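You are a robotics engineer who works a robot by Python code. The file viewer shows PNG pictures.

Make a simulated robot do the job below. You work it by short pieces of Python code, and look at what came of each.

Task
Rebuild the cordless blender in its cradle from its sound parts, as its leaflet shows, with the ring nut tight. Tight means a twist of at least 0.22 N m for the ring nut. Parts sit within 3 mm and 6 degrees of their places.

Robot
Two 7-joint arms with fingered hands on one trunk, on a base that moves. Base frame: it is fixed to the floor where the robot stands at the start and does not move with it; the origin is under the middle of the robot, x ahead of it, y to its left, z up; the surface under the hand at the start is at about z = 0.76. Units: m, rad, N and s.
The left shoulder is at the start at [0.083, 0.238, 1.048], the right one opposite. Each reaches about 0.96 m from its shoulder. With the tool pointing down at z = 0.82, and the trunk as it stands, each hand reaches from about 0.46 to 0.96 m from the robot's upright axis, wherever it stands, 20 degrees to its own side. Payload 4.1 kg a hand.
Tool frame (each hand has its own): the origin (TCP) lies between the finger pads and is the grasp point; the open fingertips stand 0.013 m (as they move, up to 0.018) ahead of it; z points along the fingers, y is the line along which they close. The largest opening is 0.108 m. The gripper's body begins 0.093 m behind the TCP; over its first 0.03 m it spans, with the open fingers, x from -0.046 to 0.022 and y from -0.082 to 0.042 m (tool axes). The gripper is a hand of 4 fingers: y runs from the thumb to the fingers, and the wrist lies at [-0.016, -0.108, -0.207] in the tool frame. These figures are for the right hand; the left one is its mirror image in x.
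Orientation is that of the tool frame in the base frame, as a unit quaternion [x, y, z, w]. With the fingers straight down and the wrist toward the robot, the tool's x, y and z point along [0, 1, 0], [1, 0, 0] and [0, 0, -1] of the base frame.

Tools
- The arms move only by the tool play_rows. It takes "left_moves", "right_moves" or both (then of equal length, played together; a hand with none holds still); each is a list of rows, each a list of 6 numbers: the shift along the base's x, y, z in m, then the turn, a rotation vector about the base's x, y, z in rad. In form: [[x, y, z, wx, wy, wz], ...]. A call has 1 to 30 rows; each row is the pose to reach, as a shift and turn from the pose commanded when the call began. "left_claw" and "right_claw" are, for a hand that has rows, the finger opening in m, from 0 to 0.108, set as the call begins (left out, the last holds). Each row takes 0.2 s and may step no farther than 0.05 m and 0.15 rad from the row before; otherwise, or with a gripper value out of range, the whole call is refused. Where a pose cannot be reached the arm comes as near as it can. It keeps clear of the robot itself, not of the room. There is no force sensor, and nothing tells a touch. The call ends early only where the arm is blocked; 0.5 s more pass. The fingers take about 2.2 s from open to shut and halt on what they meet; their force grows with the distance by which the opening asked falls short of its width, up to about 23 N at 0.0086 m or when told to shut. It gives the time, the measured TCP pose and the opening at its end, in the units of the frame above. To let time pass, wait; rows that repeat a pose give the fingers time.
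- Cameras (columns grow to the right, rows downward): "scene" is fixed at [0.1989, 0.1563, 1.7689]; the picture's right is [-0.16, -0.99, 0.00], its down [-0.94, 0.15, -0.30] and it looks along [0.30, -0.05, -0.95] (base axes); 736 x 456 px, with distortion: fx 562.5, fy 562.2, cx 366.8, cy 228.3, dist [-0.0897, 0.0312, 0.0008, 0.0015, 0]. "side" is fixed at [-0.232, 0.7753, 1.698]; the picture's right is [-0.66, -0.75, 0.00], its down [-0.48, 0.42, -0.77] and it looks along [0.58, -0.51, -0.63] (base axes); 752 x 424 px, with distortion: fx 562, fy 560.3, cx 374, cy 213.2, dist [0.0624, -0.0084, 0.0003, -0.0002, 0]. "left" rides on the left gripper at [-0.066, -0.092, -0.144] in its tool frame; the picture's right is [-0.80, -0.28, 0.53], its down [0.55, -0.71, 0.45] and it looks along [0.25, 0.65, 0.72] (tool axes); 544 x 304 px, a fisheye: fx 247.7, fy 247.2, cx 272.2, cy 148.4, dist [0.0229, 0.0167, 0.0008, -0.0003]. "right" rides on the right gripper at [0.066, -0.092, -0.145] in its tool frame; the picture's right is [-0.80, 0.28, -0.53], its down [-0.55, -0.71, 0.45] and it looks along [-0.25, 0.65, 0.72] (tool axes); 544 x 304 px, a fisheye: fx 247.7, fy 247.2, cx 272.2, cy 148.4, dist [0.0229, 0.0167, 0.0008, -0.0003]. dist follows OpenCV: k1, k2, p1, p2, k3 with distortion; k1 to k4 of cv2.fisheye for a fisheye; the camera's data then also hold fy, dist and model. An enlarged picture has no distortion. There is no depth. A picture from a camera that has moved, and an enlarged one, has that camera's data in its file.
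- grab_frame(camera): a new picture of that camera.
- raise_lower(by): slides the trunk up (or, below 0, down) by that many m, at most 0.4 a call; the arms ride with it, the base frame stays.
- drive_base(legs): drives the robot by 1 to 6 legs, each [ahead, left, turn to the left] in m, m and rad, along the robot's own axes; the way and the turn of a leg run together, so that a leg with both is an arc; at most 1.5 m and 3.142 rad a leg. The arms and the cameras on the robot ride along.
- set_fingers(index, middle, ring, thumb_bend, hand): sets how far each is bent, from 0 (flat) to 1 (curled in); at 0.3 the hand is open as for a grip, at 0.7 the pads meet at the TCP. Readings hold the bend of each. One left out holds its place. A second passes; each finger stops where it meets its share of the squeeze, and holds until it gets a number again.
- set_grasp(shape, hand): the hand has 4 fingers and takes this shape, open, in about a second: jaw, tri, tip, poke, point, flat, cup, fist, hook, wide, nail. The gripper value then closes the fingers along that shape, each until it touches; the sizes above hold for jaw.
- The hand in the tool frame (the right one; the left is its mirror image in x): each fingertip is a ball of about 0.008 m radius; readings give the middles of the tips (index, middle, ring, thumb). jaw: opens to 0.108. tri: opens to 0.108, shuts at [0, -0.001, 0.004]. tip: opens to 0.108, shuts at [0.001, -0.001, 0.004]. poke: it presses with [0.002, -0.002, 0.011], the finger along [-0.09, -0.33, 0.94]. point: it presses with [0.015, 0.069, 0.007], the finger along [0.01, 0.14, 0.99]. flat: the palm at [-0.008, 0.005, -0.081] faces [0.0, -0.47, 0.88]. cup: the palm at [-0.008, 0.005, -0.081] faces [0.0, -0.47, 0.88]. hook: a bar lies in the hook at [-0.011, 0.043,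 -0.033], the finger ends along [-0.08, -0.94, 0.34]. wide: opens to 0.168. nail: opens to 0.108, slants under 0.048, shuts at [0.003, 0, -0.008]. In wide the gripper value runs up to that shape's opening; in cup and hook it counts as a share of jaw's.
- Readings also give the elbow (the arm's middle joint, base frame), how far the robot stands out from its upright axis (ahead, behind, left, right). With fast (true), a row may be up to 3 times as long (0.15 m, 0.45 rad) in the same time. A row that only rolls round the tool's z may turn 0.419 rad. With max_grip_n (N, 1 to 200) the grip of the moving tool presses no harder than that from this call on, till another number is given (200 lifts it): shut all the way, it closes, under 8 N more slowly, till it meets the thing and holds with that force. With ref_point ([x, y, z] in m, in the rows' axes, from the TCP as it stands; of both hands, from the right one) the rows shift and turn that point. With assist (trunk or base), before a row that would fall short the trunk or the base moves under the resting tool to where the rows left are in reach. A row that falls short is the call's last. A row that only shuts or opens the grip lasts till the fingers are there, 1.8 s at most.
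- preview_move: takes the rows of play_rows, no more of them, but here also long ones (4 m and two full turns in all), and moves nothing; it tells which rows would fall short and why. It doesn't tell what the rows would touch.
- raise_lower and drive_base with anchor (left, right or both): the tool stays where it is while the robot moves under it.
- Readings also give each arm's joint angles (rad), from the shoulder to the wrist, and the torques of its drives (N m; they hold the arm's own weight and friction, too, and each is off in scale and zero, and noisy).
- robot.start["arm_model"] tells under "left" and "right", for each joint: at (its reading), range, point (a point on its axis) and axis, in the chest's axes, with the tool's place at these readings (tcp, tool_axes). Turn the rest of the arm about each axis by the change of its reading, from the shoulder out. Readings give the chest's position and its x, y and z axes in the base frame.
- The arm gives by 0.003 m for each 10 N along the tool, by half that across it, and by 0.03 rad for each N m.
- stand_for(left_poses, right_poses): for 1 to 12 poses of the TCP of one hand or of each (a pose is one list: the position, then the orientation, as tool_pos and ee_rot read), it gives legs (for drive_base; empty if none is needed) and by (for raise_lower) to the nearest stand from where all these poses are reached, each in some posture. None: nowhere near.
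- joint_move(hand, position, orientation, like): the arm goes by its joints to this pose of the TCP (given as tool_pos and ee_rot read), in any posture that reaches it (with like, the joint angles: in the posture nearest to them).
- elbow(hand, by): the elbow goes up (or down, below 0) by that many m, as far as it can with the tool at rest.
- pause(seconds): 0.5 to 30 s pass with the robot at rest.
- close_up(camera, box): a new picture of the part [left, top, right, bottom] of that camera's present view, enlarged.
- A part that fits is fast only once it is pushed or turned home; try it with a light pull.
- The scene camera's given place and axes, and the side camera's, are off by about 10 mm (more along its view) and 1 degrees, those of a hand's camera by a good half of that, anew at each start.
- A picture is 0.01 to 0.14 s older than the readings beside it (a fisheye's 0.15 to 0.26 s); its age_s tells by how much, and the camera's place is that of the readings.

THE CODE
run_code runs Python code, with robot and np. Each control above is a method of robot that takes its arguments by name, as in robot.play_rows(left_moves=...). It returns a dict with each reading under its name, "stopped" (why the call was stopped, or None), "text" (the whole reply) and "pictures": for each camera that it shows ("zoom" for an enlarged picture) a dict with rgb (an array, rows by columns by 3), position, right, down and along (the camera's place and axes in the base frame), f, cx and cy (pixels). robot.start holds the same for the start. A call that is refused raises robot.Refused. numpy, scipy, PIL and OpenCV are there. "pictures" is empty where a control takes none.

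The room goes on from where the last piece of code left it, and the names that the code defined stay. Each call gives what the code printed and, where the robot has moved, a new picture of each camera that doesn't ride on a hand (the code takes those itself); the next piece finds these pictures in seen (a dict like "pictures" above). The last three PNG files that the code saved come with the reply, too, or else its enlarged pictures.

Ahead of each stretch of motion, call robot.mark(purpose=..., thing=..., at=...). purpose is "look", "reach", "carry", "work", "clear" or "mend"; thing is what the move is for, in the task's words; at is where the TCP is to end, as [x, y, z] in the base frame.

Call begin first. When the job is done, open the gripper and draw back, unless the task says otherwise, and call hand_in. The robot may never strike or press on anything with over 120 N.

Request:
begin()

```text
The code runs in /workdir/runs/start0.
t: 0.0
left_tool_pos: [0.5336, 0.4088, 1.0357]
left_ee_rot: [0.707, 0.707, -0.002, 0.0]
left_width: 0.1076
left_shape: jaw
left_bend: [0.3, 0.3, 0.3, 0.3]
left_fingertips: [[-0.0094, 0.0608, 0.004], [0.0102, 0.0627, 0.0036], [0.028, 0.0618, -0.0001], [0.0075, -0.0608, 0.0017]]
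left_joint angles: [0.644, 1.426, 0.012, 2.236, 1.398, -1.688, 0.829]
left_joint torques: [12.26, 15.32, 8.27, -1.95, -1.13, 0.71, -0.11]
left_elbow: [0.2041, 0.6026, 1.0432]
right_tool_pos: [0.5522, -0.1014, 1.0411]
right_ee_rot: [0.707, 0.707, -0.001, 0.0]
right_width: 0.1078
right_shape: jaw
right_bend: [0.3, 0.3, 0.3, 0.3]
right_fingertips: [[0.009, 0.0603, 0.0041], [-0.0096, 0.0618, 0.0041], [-0.0276, 0.0617, -0.0007], [-0.0064, -0.0614, 0.0023]]
right_joint angles: [1.618, 0.99, -0.899, 1.916, -1.826, 1.731, -1.93]
right_joint torques: [19.77, 4.69, 9.12, -2.53, -0.01, -0.08, -0.15]
right_elbow: [0.4025, -0.4394, 1.1634]
trunk travel left (down, up): [-0.55, 0.39]
robot x, y, heading: [-0.0012, 0.0021, -0.001]
stands out: [0.635, 0.289, 0.682, 0.51]
chest position: [0.0048, 0.0012, 1.0433]
chest axes: [[1.0, 0.0, -0.0036], [0.0, 1.0, -0.0011], [0.0036, 0.0011, 1.0]]
at 0 s; pictures: scene, side
```

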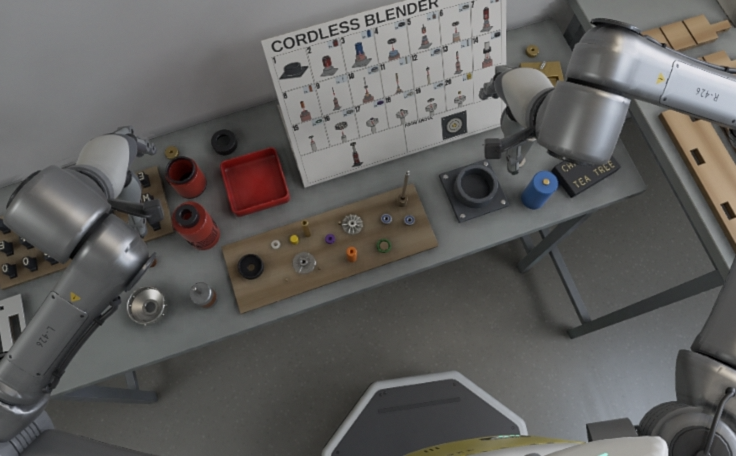

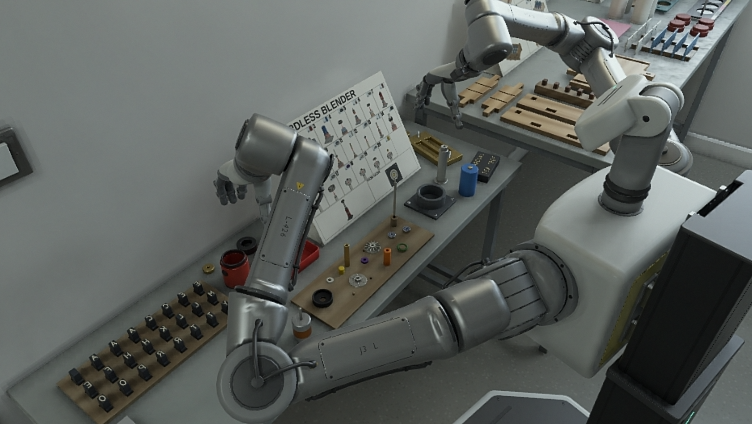

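```python
from PIL import Image
import cv2, os
def save(p,name,scale=1):
    a=p['rgb'] if isinstance(p,dict) else p
    im=Image.fromarray(np.asarray(a).astype(np.uint8))
    if scale!=1: im=im.resize((int(im.width*scale),int(im.height*scale)),Image.LANCZOS)
    im.save(name)
def cu(cam,box,name=None,scale=1):
    r=robot.close_up(camera=cam,box=list(box))
    p=r['pictures']['zoom']
    if name: save(p,name,scale)
    return p
p=cu('scene',[255,0,515,195],'a.png')
print(p['rgb'].shape,{k:v for k,v in p.items() if k!='rgb'})
p=cu('scene',[210,160,450,320],'b.png')
p=cu('scene',[100,115,300,335],'c.png')
print(robot.start.keys())
print(robot.start['arm_model'])
```

```text
(454, 736, 3) {'position': array([0.1989, 0.1563, 1.7689]), 'right': array([-0.1582, -0.9874,  0.    ]), 'down': array([-0.942 ,  0.1509, -0.2997]), 'along': array([ 0.2959, -0.0474, -0.954 ]), 'f': 1279.2, 'cx': 326.0, 'cy': 530.1, 'age_s': 0.105}
dict_keys(['stopped', 'text', 't', 'left_tool_pos', 'left_ee_rot', 'left_width', 'left_shape', 'left_bend', 'left_fingertips', 'left_joint angles', 'left_joint torques', 'left_elbow', 'right_tool_pos', 'right_ee_rot', 'right_width', 'right_shape', 'right_bend', 'right_fingertips', 'right_joint angles', 'right_joint torques', 'right_elbow', 'trunk travel left (down, up)', 'robot x, y, heading', 'stands out', 'chest position', 'chest axes', 'pictures', 'arm_model'])
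{'left': {'at': [0.6442, 1.42506, 0.01169, 2.23612, 1.39783, -1.68738, 0.82973], 'range': [[-1.15192, 2.96706], [-0.40143, 2.56563], [-2.56563, 2.56563], [0.03491, 2.51327], [-2.86234, 2.86234], [-2.00713, 2.00713], [-3.00197, 3.00197]], 'point': [[0.0662, 0.1645, 0.0007], [0.0792, 0.2368, 0.005], [0.109, 0.3476, -0.002], [0.2034, 0.6004, 0.0003], [0.2741, 0.5434, 0.0628], [0.4161, 0.4227, 0.2039], [0.4495, 0.4228, 0.1602]], 'axis': [[0.0011, -0.955, -0.2965], [0.7974, -0.1781, 0.5765], [-0.2591, -0.9639, 0.0606], [0.5542, -0.1998, -0.8081], [-0.4624, 0.7334, -0.4984], [-0.5865, -0.6745, -0.4484], [-0.6067, -0.0009, 0.795]], 'slides': [False, False, False, False, False, False, False], 'tcp': [0.5256, 0.4068, -0.0024], 'tool_axes': [[0.0, 1.0, 0.0012], [1.0, 0.0, 0.0061], [0.0061, 0.0012, -1.0]]}, 'right': {'at': [1.61775, 0.9896, -0.89884, 1.91585, -1.82544, 1.73137, -1.93016], 'range': [[-1.15192, 2.96706], [-0.40143, 2.56563], [-2.56563, 2.56563], [0.03491, 2.51327], [-2.86234, 2.86234], [-2.00713, 2.00713], [-3.00197, 3.00197]], 'point': [[0.0662, -0.1668, 0.0004], [0.0878, -0.2337, 0.0221], [0.1763, -0.3023, 0.0479], [0.3973, -0.4382, 0.1221], [0.444, -0.3501, 0.1692], [0.4356, -0.1198, 0.2082], [0.469, -0.1198, 0.1645]], 'axis': [[-0.0011, -0.9557, 0.2945], [0.0504, -0.2942, -0.9544], [0.7698, -0.5974, 0.2247], [-0.4355, -0.2343, 0.8692], [0.1787, 0.9238, 0.3385], [-0.7441, 0.352, -0.5679], [0.6069, 0.0007, -0.7948]], 'slides': [False, False, False, False, False, False, False], 'tcp': [0.5452, -0.1034, 0.0019], 'tool_axes': [[-0.0002, 1.0, 0.0008], [1.0, 0.0002, 0.0064], [0.0064, 0.0008, -1.0]]}}
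at 0 s; pictures: a.png, b.png, c.png
```

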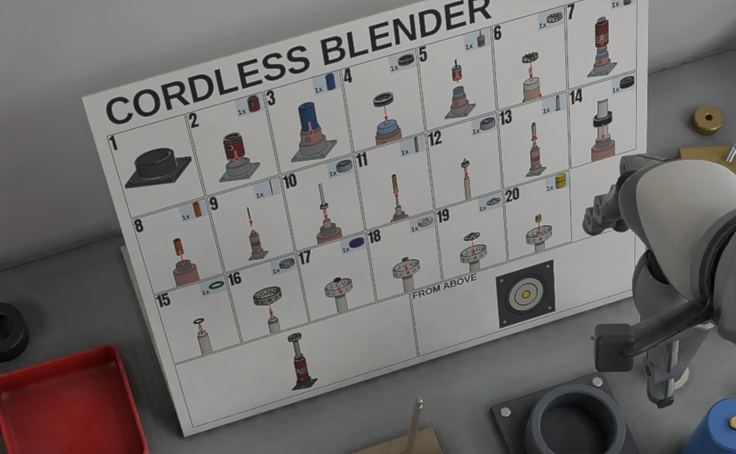

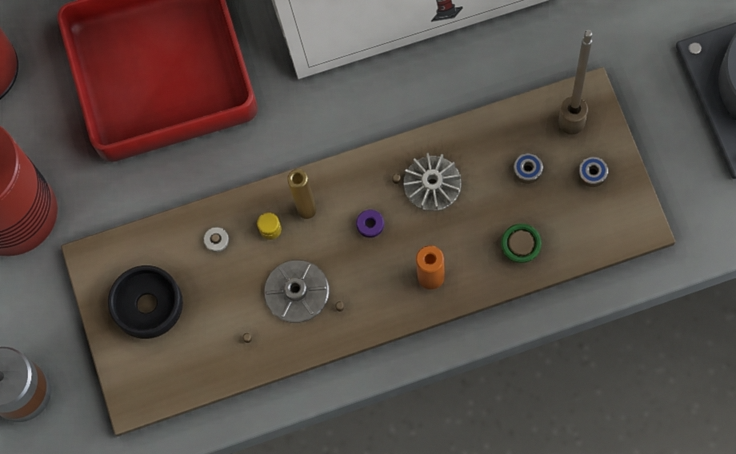

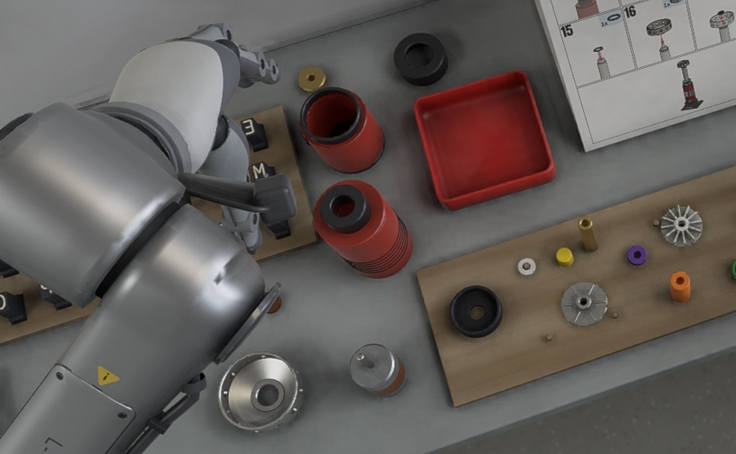

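```python
p=cu('scene',[268,35,388,110],'a.png',1.6)
p=cu('scene',[345,15,465,90],'b.png',1.6)
p=cu('scene',[400,-0,520,75],'c.png',1.6)
```

```text
at 0 s; pictures: a.png, b.png, c.png
```

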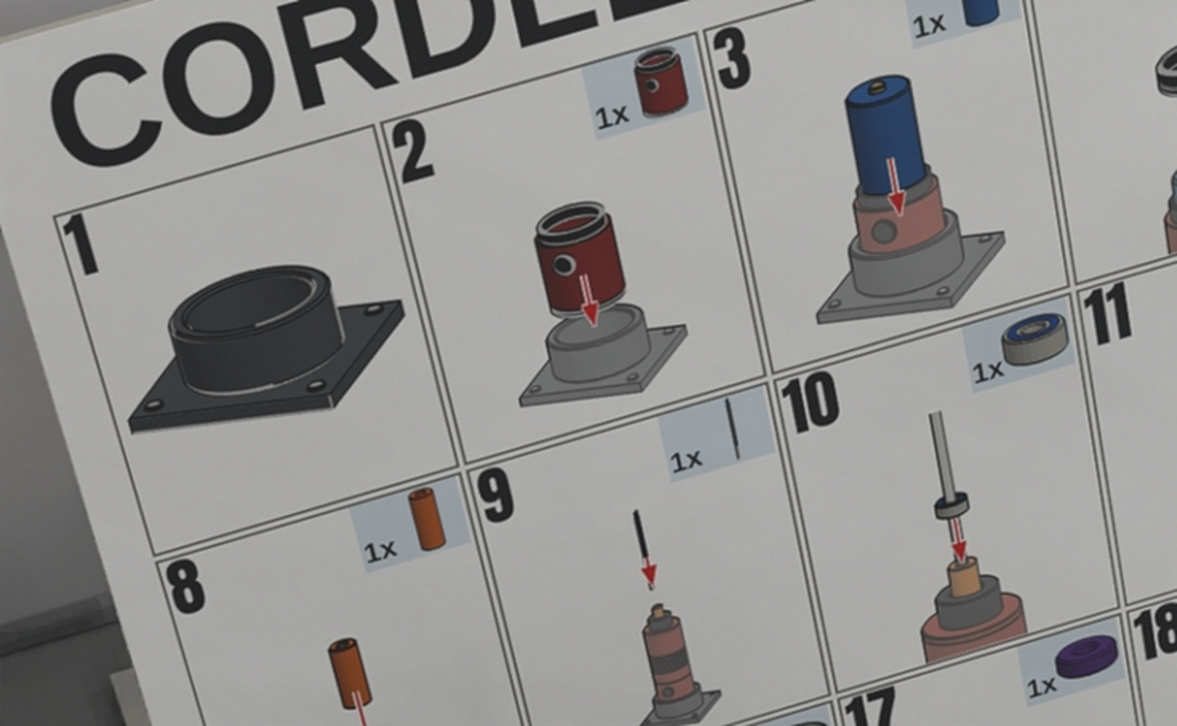

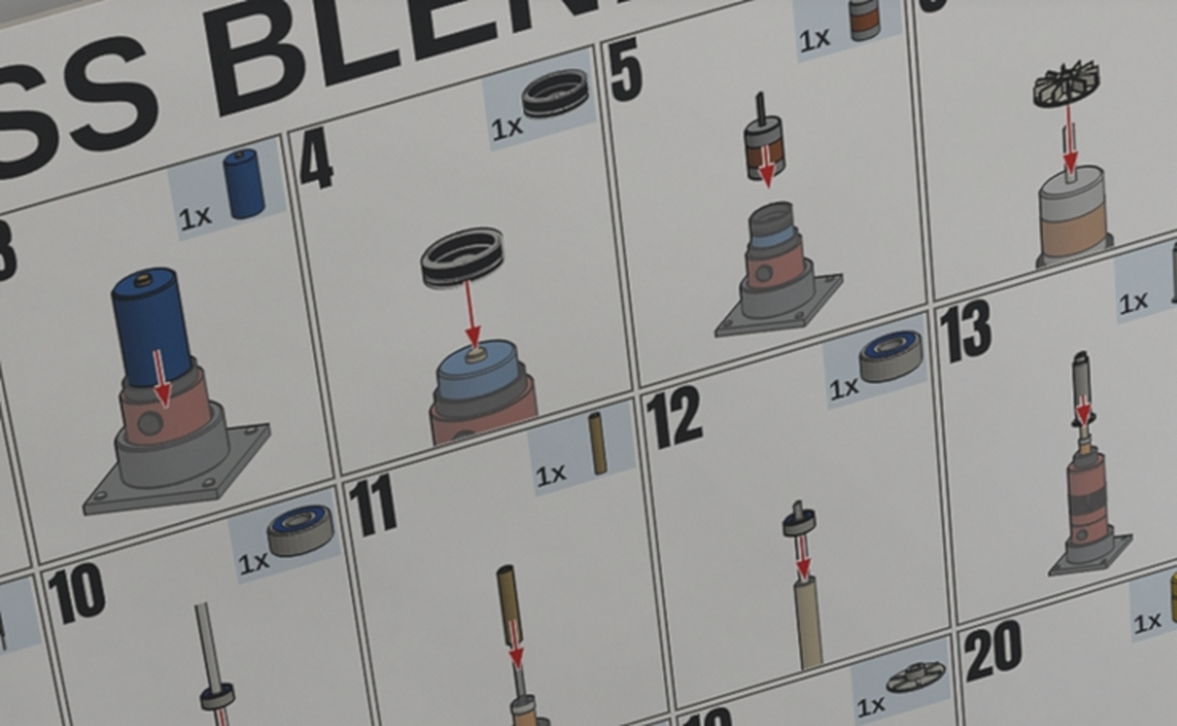

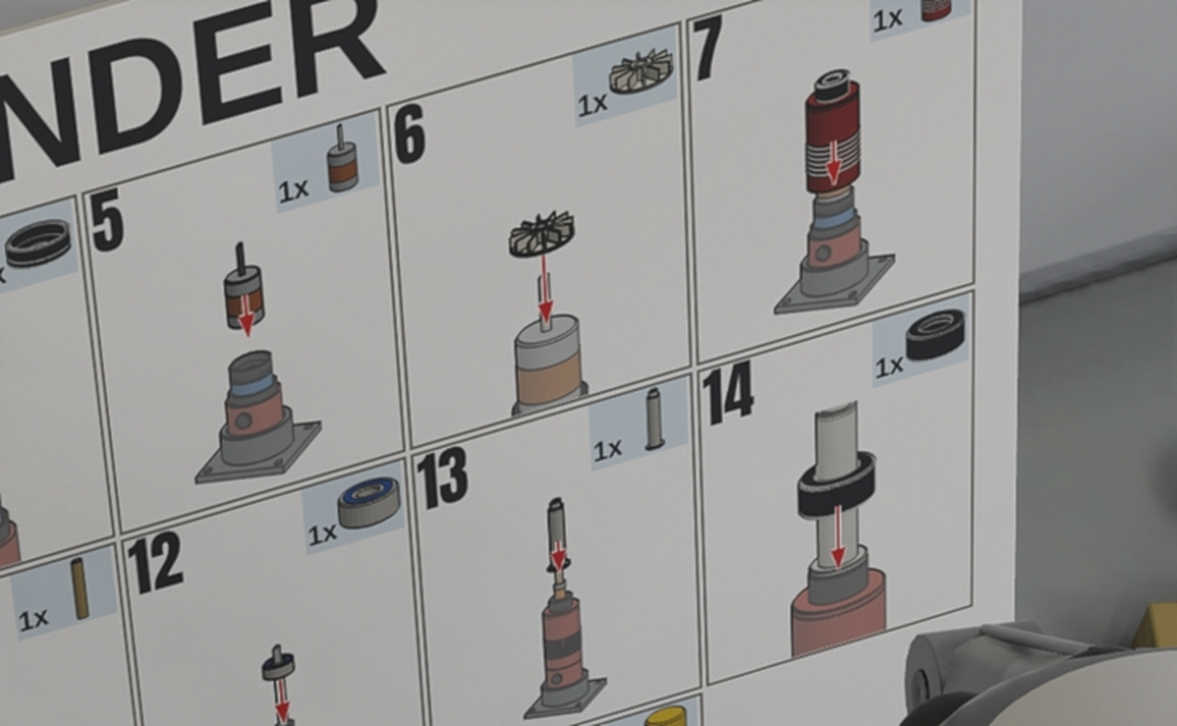

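```python
p=cu('scene',[275,80,395,155],'a.png',1.6)
p=cu('scene',[345,60,465,135],'b.png',1.6)
p=cu('scene',[400,35,520,110],'c.png',1.6)
```

```text
at 0 s; pictures: a.png, b.png, c.png
```

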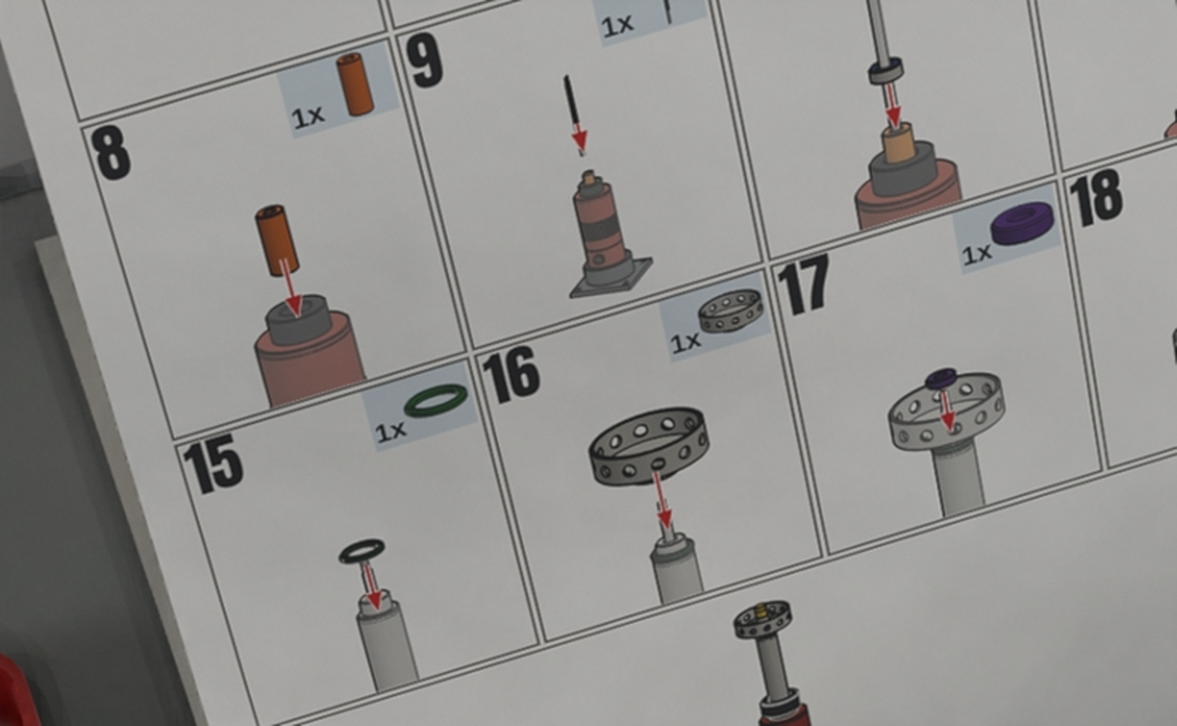

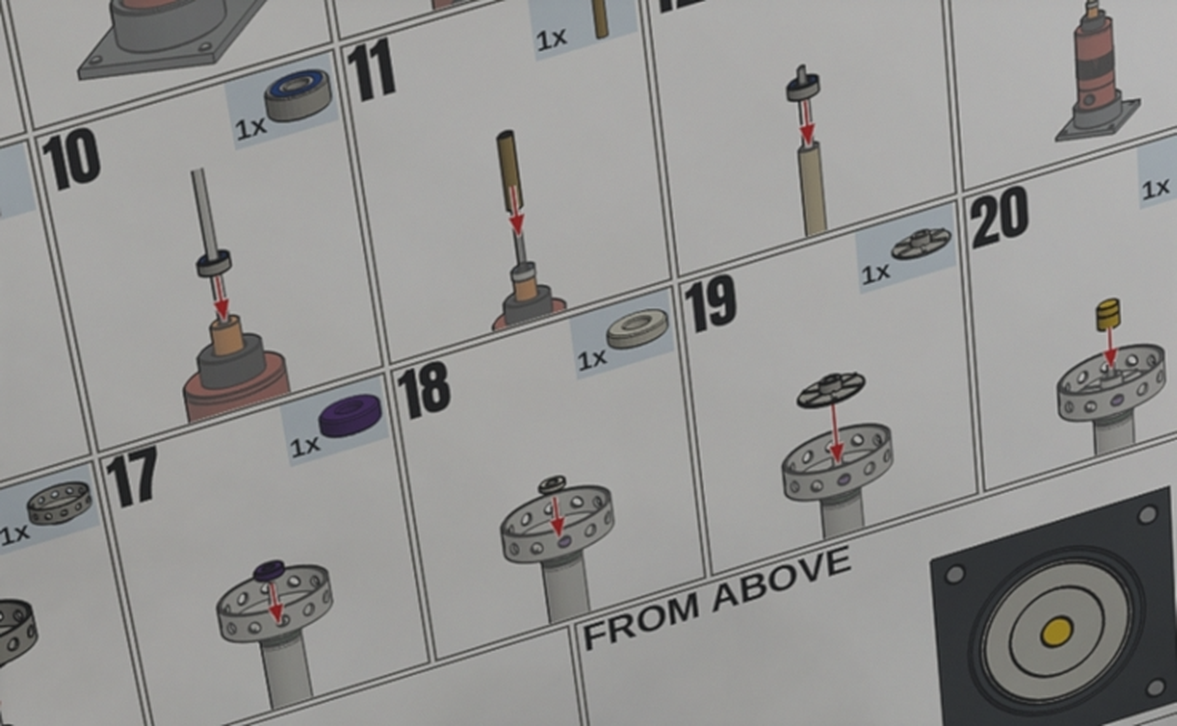

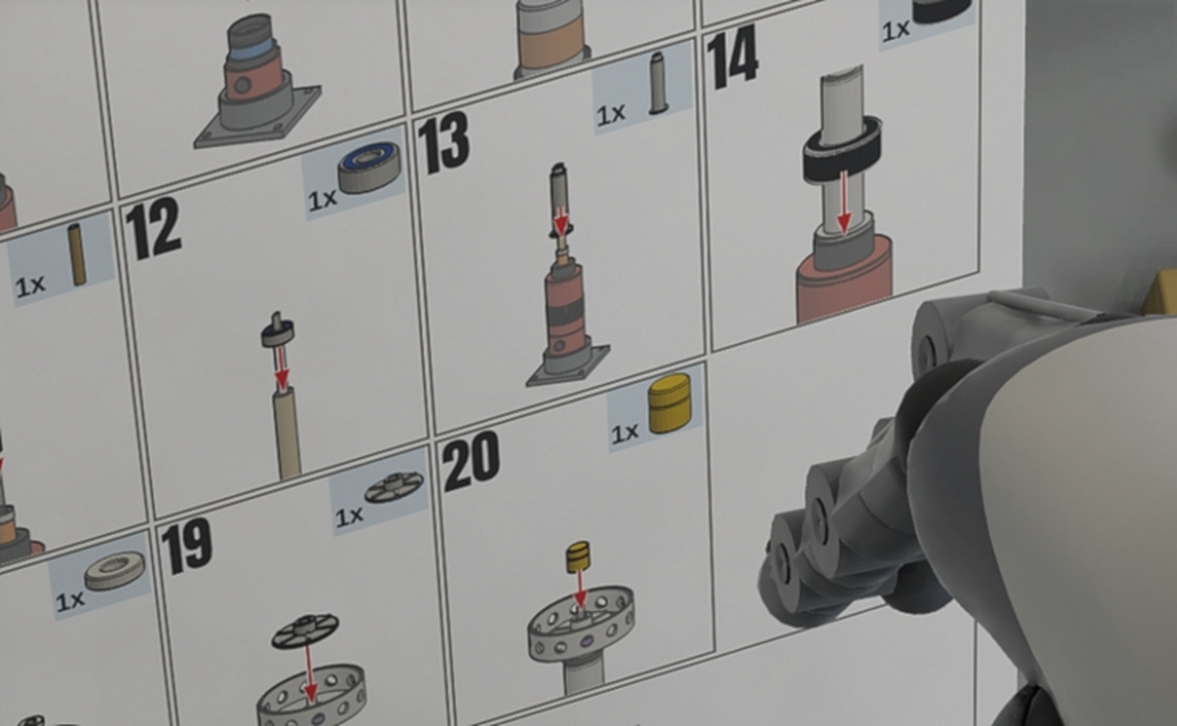

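```python
p=cu('scene',[225,215,345,290],'a.png',1.6)
p=cu('scene',[315,170,435,270],'b.png',1.6)
p=cu('scene',[430,140,570,230],'c.png',1.6)
```

```text
at 0 s; pictures: a.png, b.png, c.png
```

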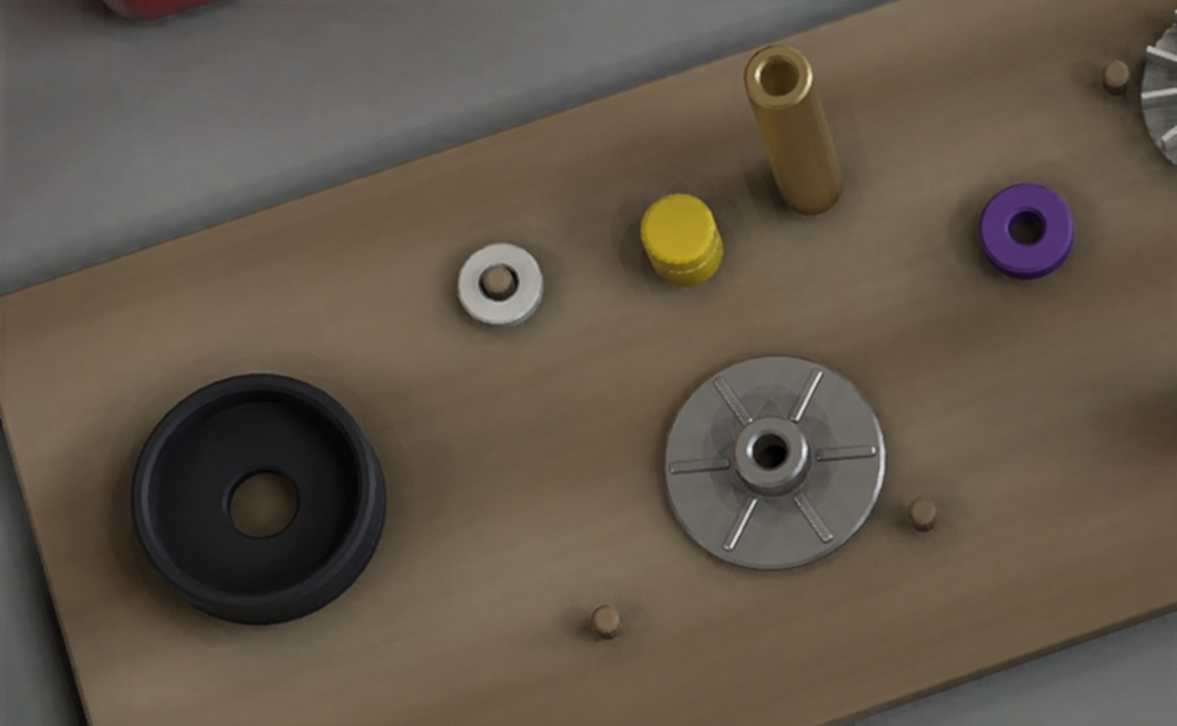

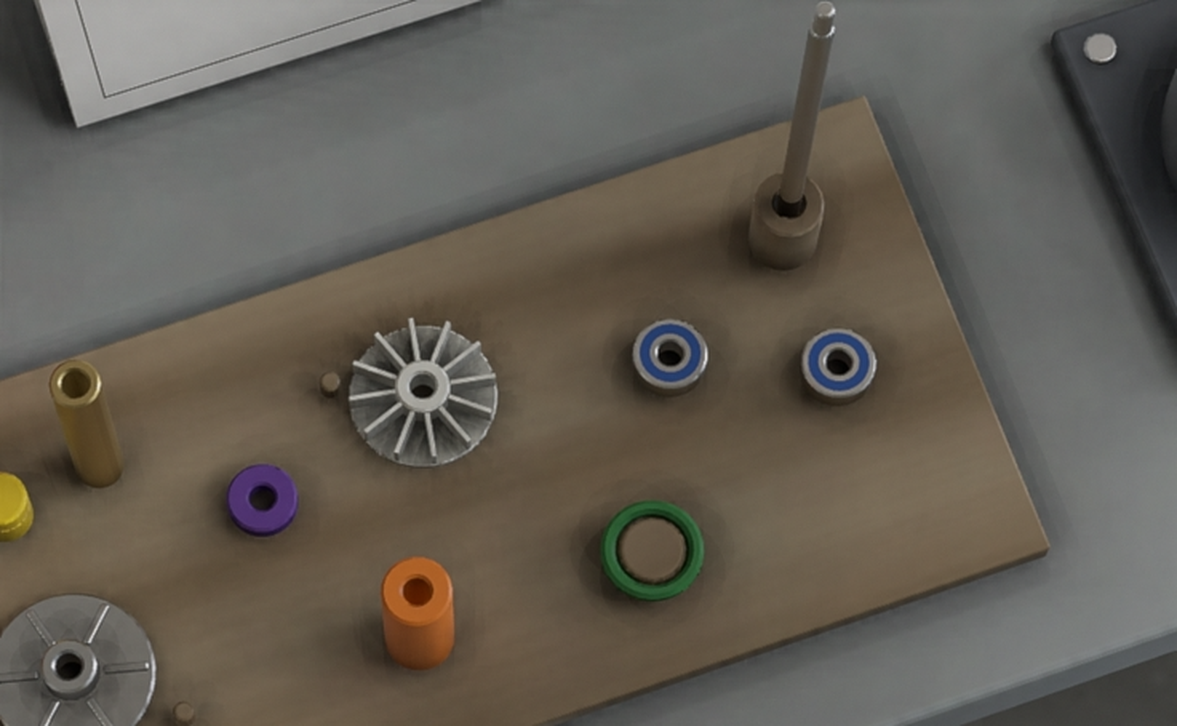

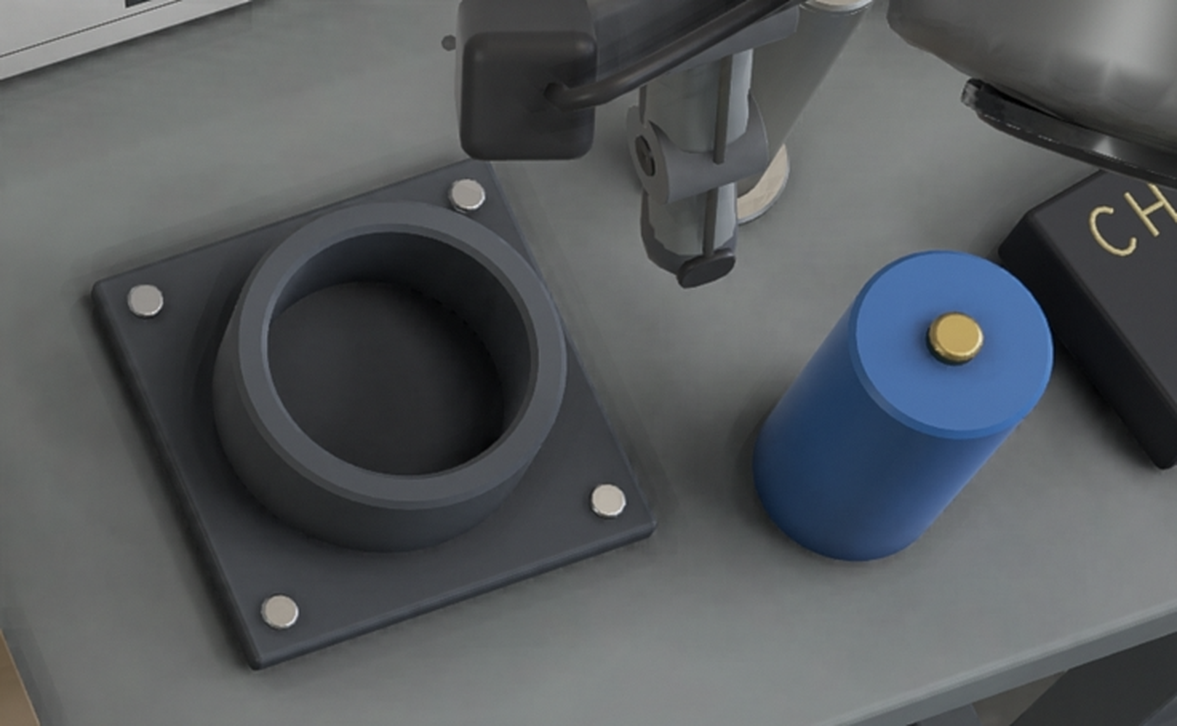

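```python
p=cu('scene',[140,125,290,255],'a.png',1.6)
p=cu('scene',[110,245,240,335],'b.png',1.6)
p=cu('scene',[330,95,490,185],'c.png',1.6)
```

```text
at 0 s; pictures: a.png, b.png, c.png
```

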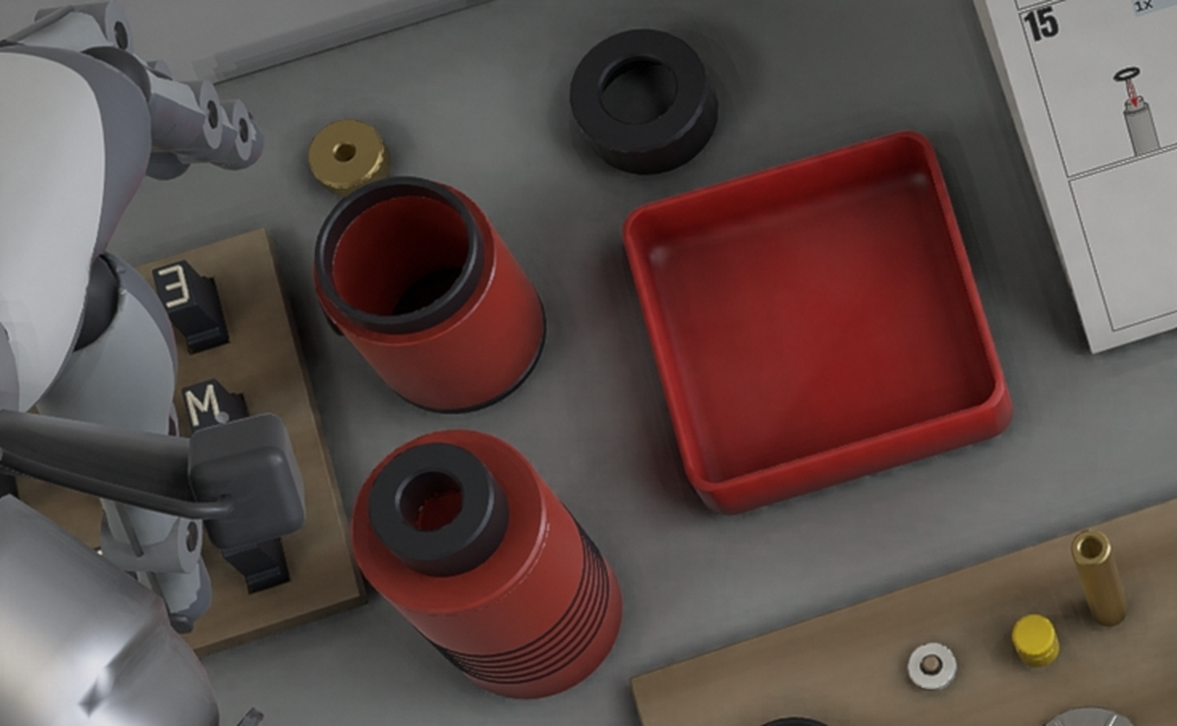

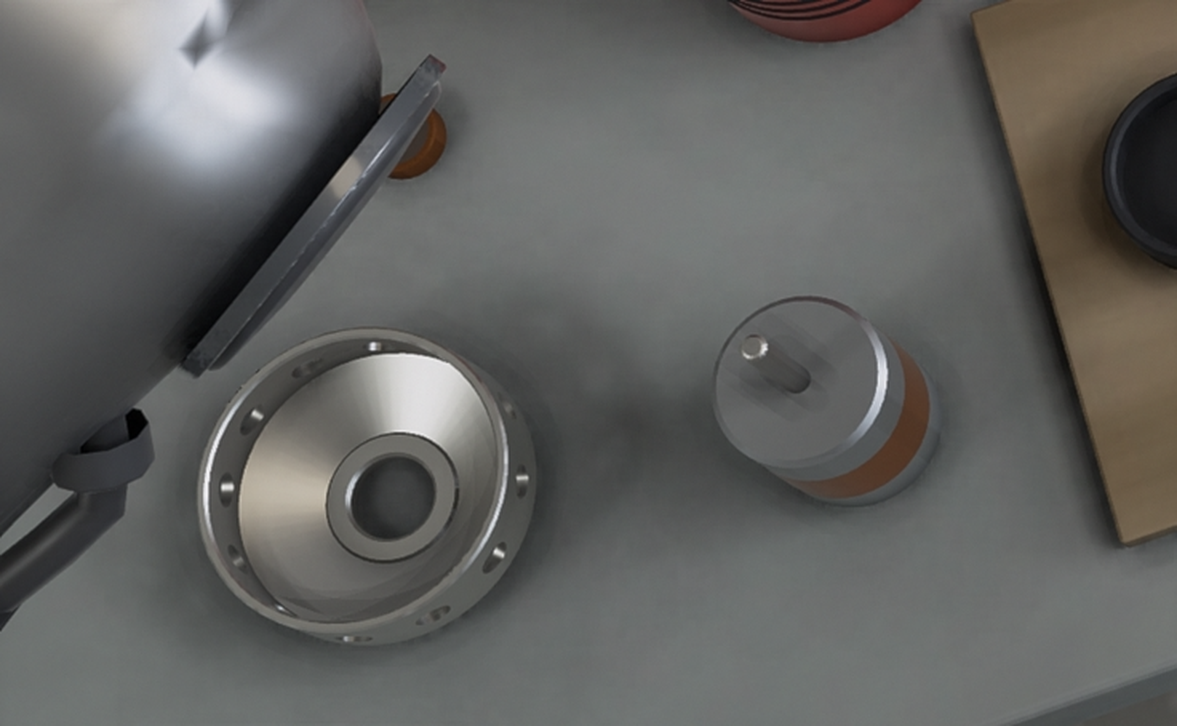

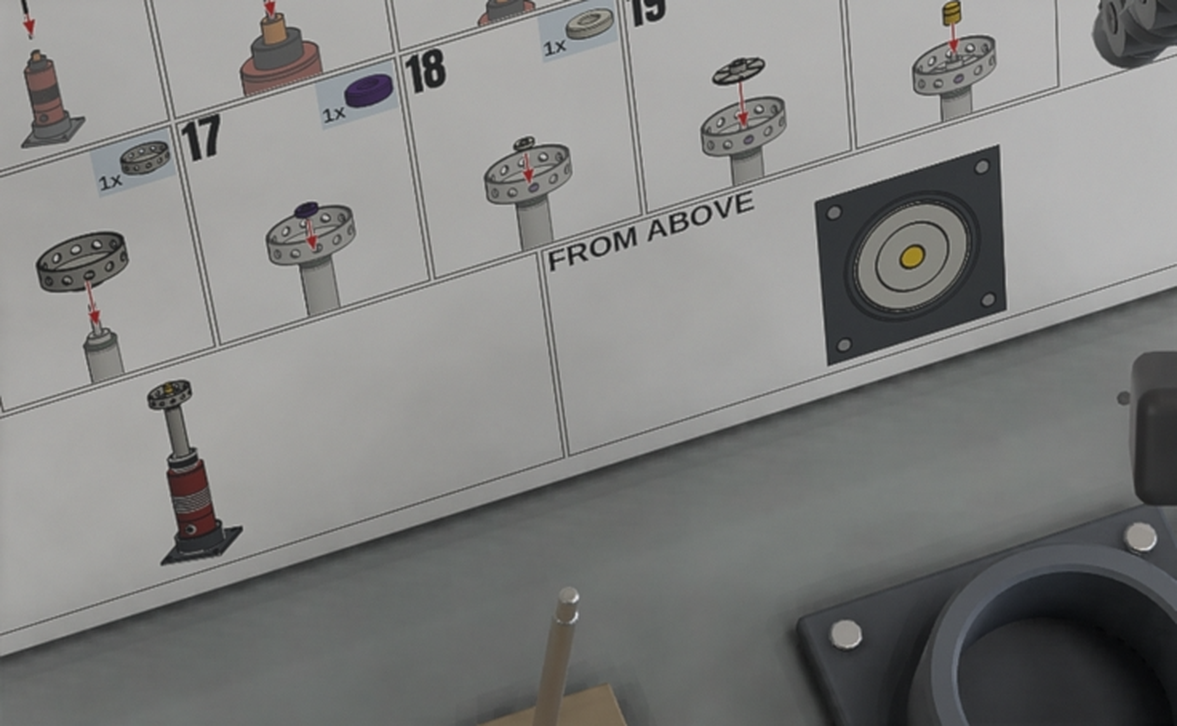

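```python
p=cu('side',[290,215,440,325],'a.png',1.6)
p=cu('side',[380,125,510,225],'b.png',1.6)
p=cu('side',[195,225,345,345],'c.png',1.6)
```

```text
at 0 s; pictures: a.png, b.png, c.png
```

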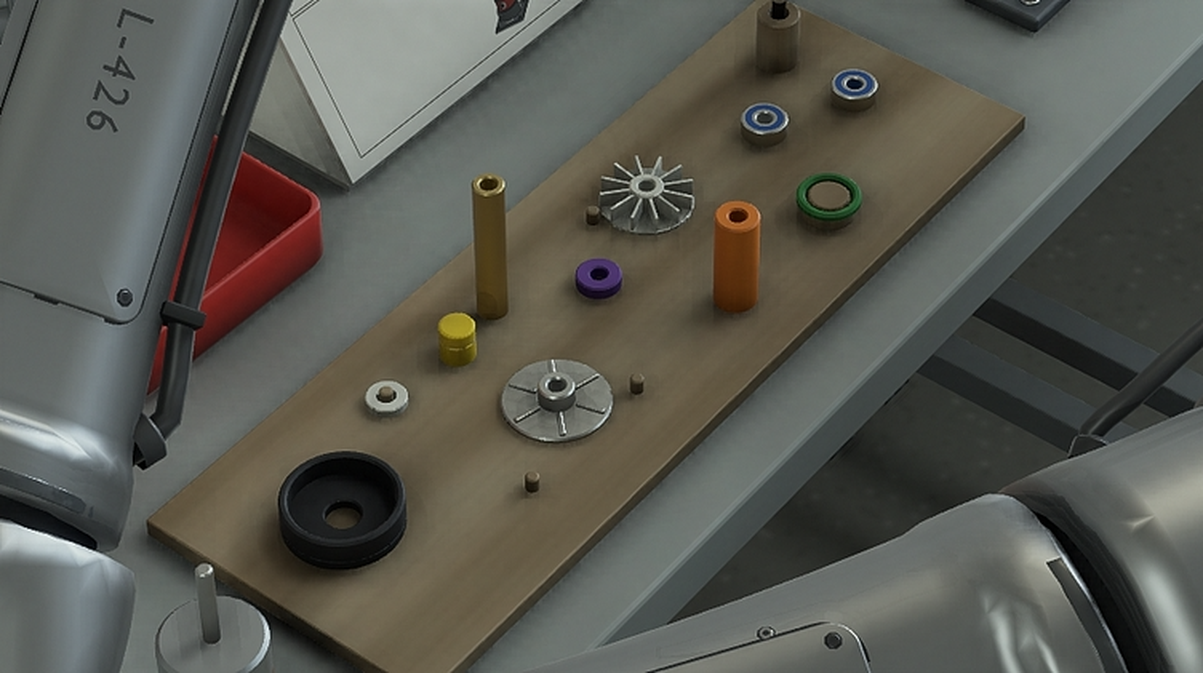

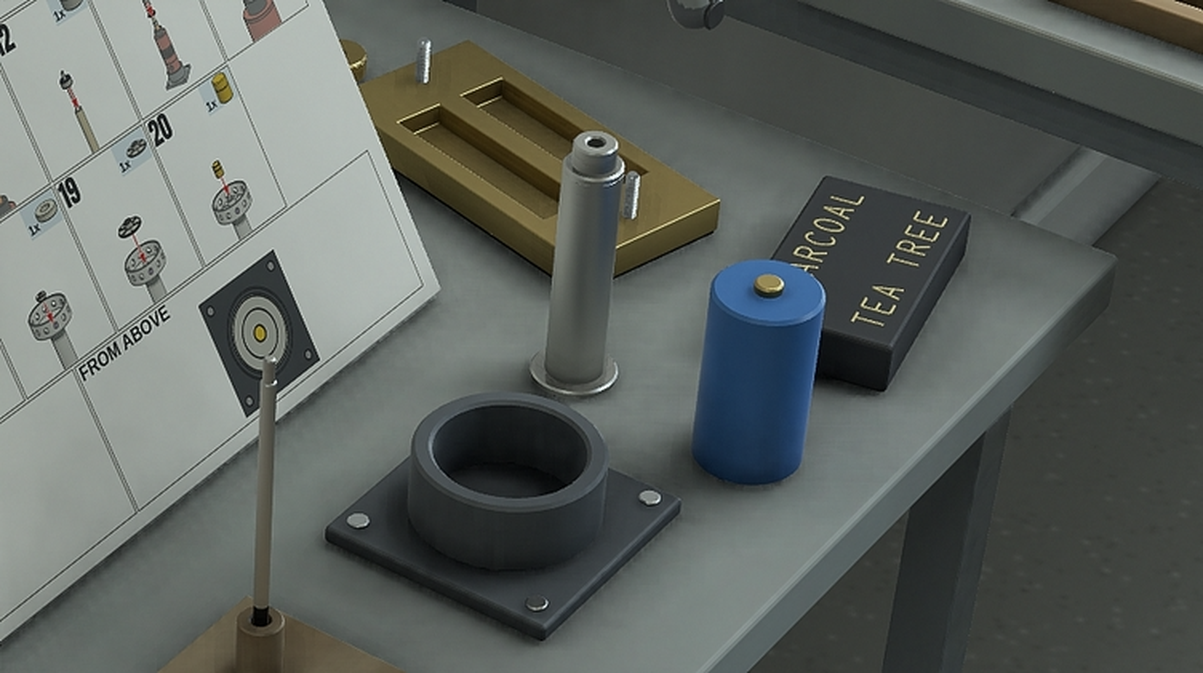

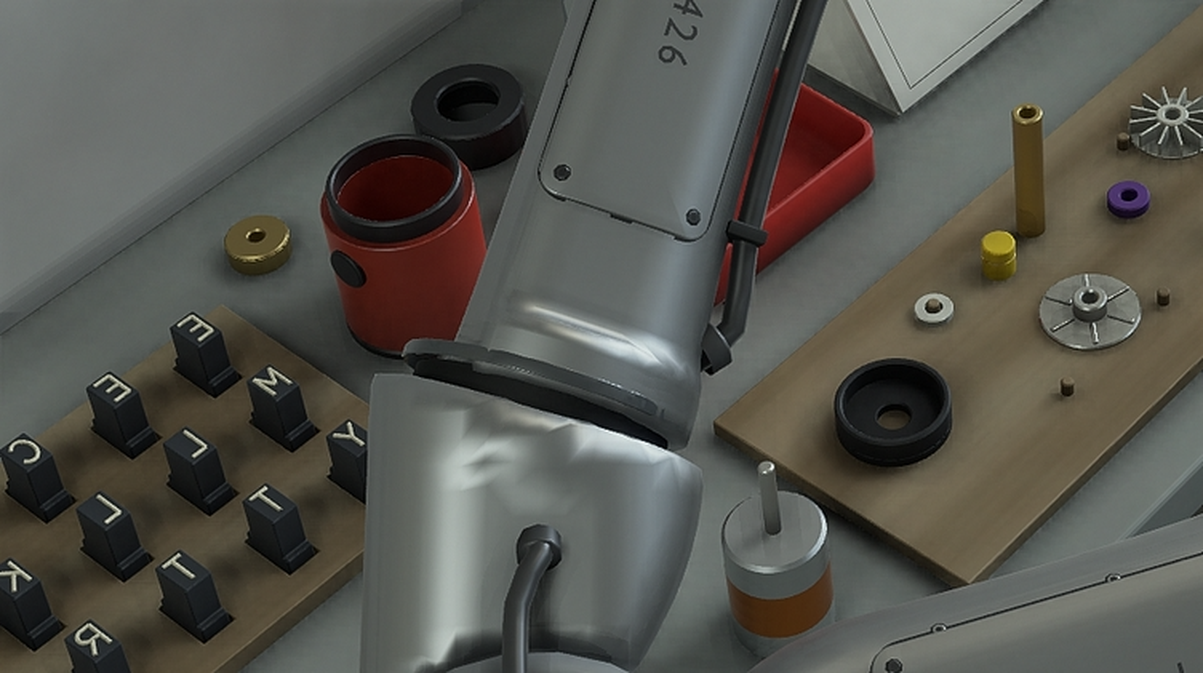

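```python
rl=robot.grab_frame(camera='left'); rr=robot.grab_frame(camera='right')
print(rl['text']); print(rl.keys())
for r,n,f in((rl,'left','a.png'),(rr,'right','b.png')):
    p=r['pictures'][n]; print({k:v for k,v in p.items() if k!='rgb'}); save(p,f,2)
print({k:v for k,v in robot.start['pictures']['scene'].items() if k!='rgb'})
print({k:v for k,v in robot.start['pictures']['side'].items() if k!='rgb'})
print(robot.start['left_tool_pos'],robot.start['left_ee_rot'])
```

```text
taken
dict_keys(['stopped', 'text', 'taken', 'pictures'])
{'position': array([0.4418, 0.3454, 1.1804]), 'right': array([-0.2836, -0.7988, -0.5305]), 'down': array([-0.7062,  0.5482, -0.448 ]), 'along': array([ 0.6487,  0.2477, -0.7197]), 'f': 247.7, 'cx': 272.2, 'cy': 148.4, 'fy': 247.2, 'dist': array([ 0.0229,  0.0167,  0.0008, -0.0003]), 'model': 'fisheye', 'age_s': 0.243}
{'position': array([ 0.4602, -0.0331,  1.1847]), 'right': array([ 0.2843, -0.7968,  0.5331]), 'down': array([-0.7055, -0.5505, -0.4464]), 'along': array([ 0.6492, -0.2492, -0.7187]), 'f': 247.7, 'cx': 272.2, 'cy': 148.4, 'fy': 247.2, 'dist': array([ 0.0229,  0.0167,  0.0008, -0.0003]), 'model': 'fisheye', 'age_s': 0.209}
{'position': array([0.1989, 0.1563, 1.7689]), 'right': array([-0.1582, -0.9874,  0.    ]), 'down': array([-0.942 ,  0.1509, -0.2997]), 'along': array([ 0.2959, -0.0474, -0.954 ]), 'f': 562.5, 'cx': 366.8, 'cy': 228.3, 'fy': 562.2, 'dist': array([-0.0897,  0.0312,  0.0008,  0.0015,  0.    ]), 'model': 'radial', 'age_s': 0.105}
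{'position': array([-0.232 ,  0.7753,  1.698 ]), 'right': array([-0.6589, -0.7522,  0.    ]), 'down': array([-0.4759,  0.4168, -0.7745]), 'along': array([ 0.5826, -0.5103, -0.6326]), 'f': 562.0, 'cx': 374.0, 'cy': 213.2, 'fy': 560.3, 'dist': array([ 0.0624, -0.0084,  0.0003, -0.0002,  0.    ]), 'model': 'radial', 'age_s': 0.118}
[0.5336, 0.4088, 1.0357] [0.707, 0.707, -0.002, 0.0]
at 0 s; pictures: a.png, b.png
```

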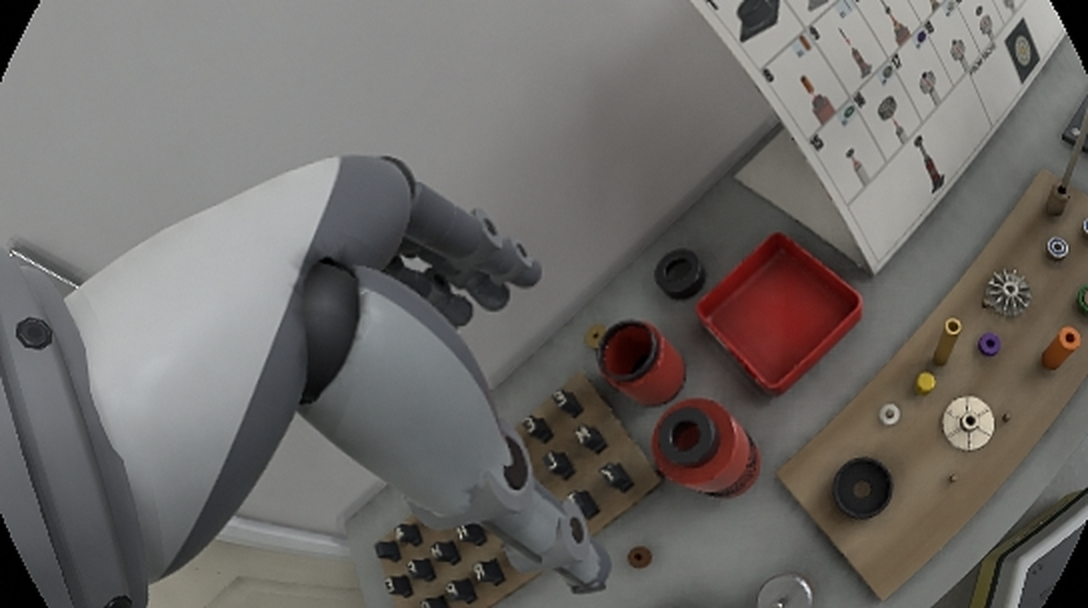

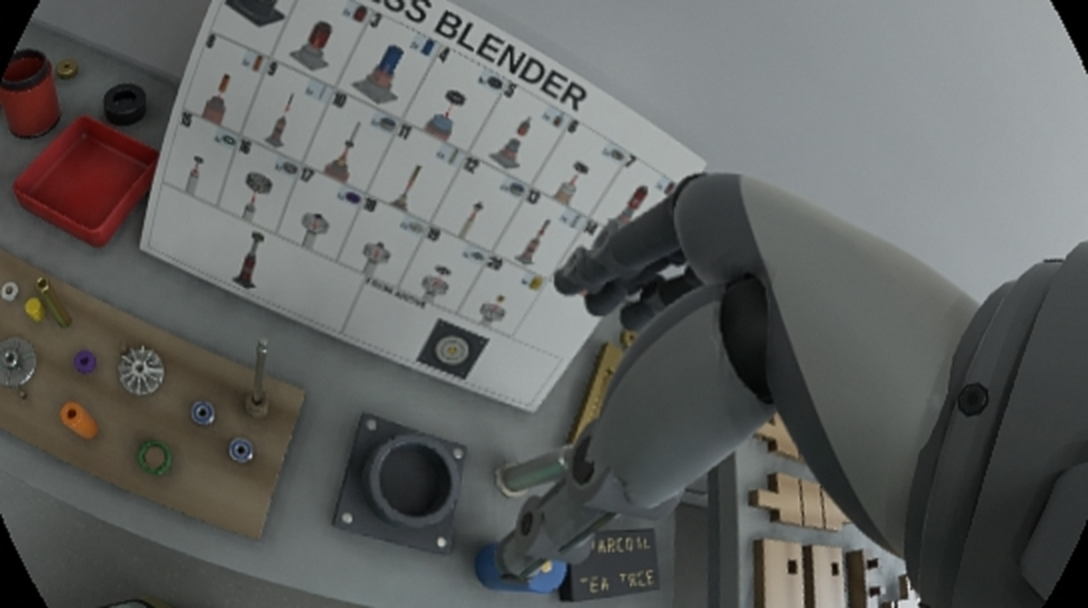

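```python
p=cu('left',[275,250,365,304],'a.png',1.4); print(p['rgb'].shape,{k:v for k,v in p.items() if k!='rgb'})
p=cu('left',[280,115,400,255],'b.png',1.4); print(p['rgb'].shape,{k:v for k,v in p.items() if k!='rgb'})
p=cu('right',[0,140,150,250],'c.png',1.4); print(p['rgb'].shape,{k:v for k,v in p.items() if k!='rgb'})
```

```text
(544, 544, 3) {'position': array([0.4418, 0.3454, 1.1804]), 'right': array([-0.2836, -0.7988, -0.5305]), 'down': array([-0.7062,  0.5482, -0.448 ]), 'along': array([ 0.6487,  0.2477, -0.7197]), 'f': 1243.6, 'cx': -15.1, 'cy': -467.2, 'age_s': 0.243}
(544, 544, 3) {'position': array([0.4418, 0.3454, 1.1804]), 'right': array([-0.2836, -0.7988, -0.5305]), 'down': array([-0.7062,  0.5482, -0.448 ]), 'along': array([ 0.6487,  0.2477, -0.7197]), 'f': 837.1, 'cx': 7.6, 'cy': 124.0, 'age_s': 0.243}
(544, 544, 3) {'position': array([ 0.4602, -0.0331,  1.1847]), 'right': array([ 0.2843, -0.7968,  0.5331]), 'down': array([-0.7055, -0.5505, -0.4464]), 'along': array([ 0.6492, -0.2492, -0.7187]), 'f': 398.6, 'cx': 756.5, 'cy': 141.1, 'age_s': 0.209}
at 0 s; pictures: a.png, b.png, c.png
```

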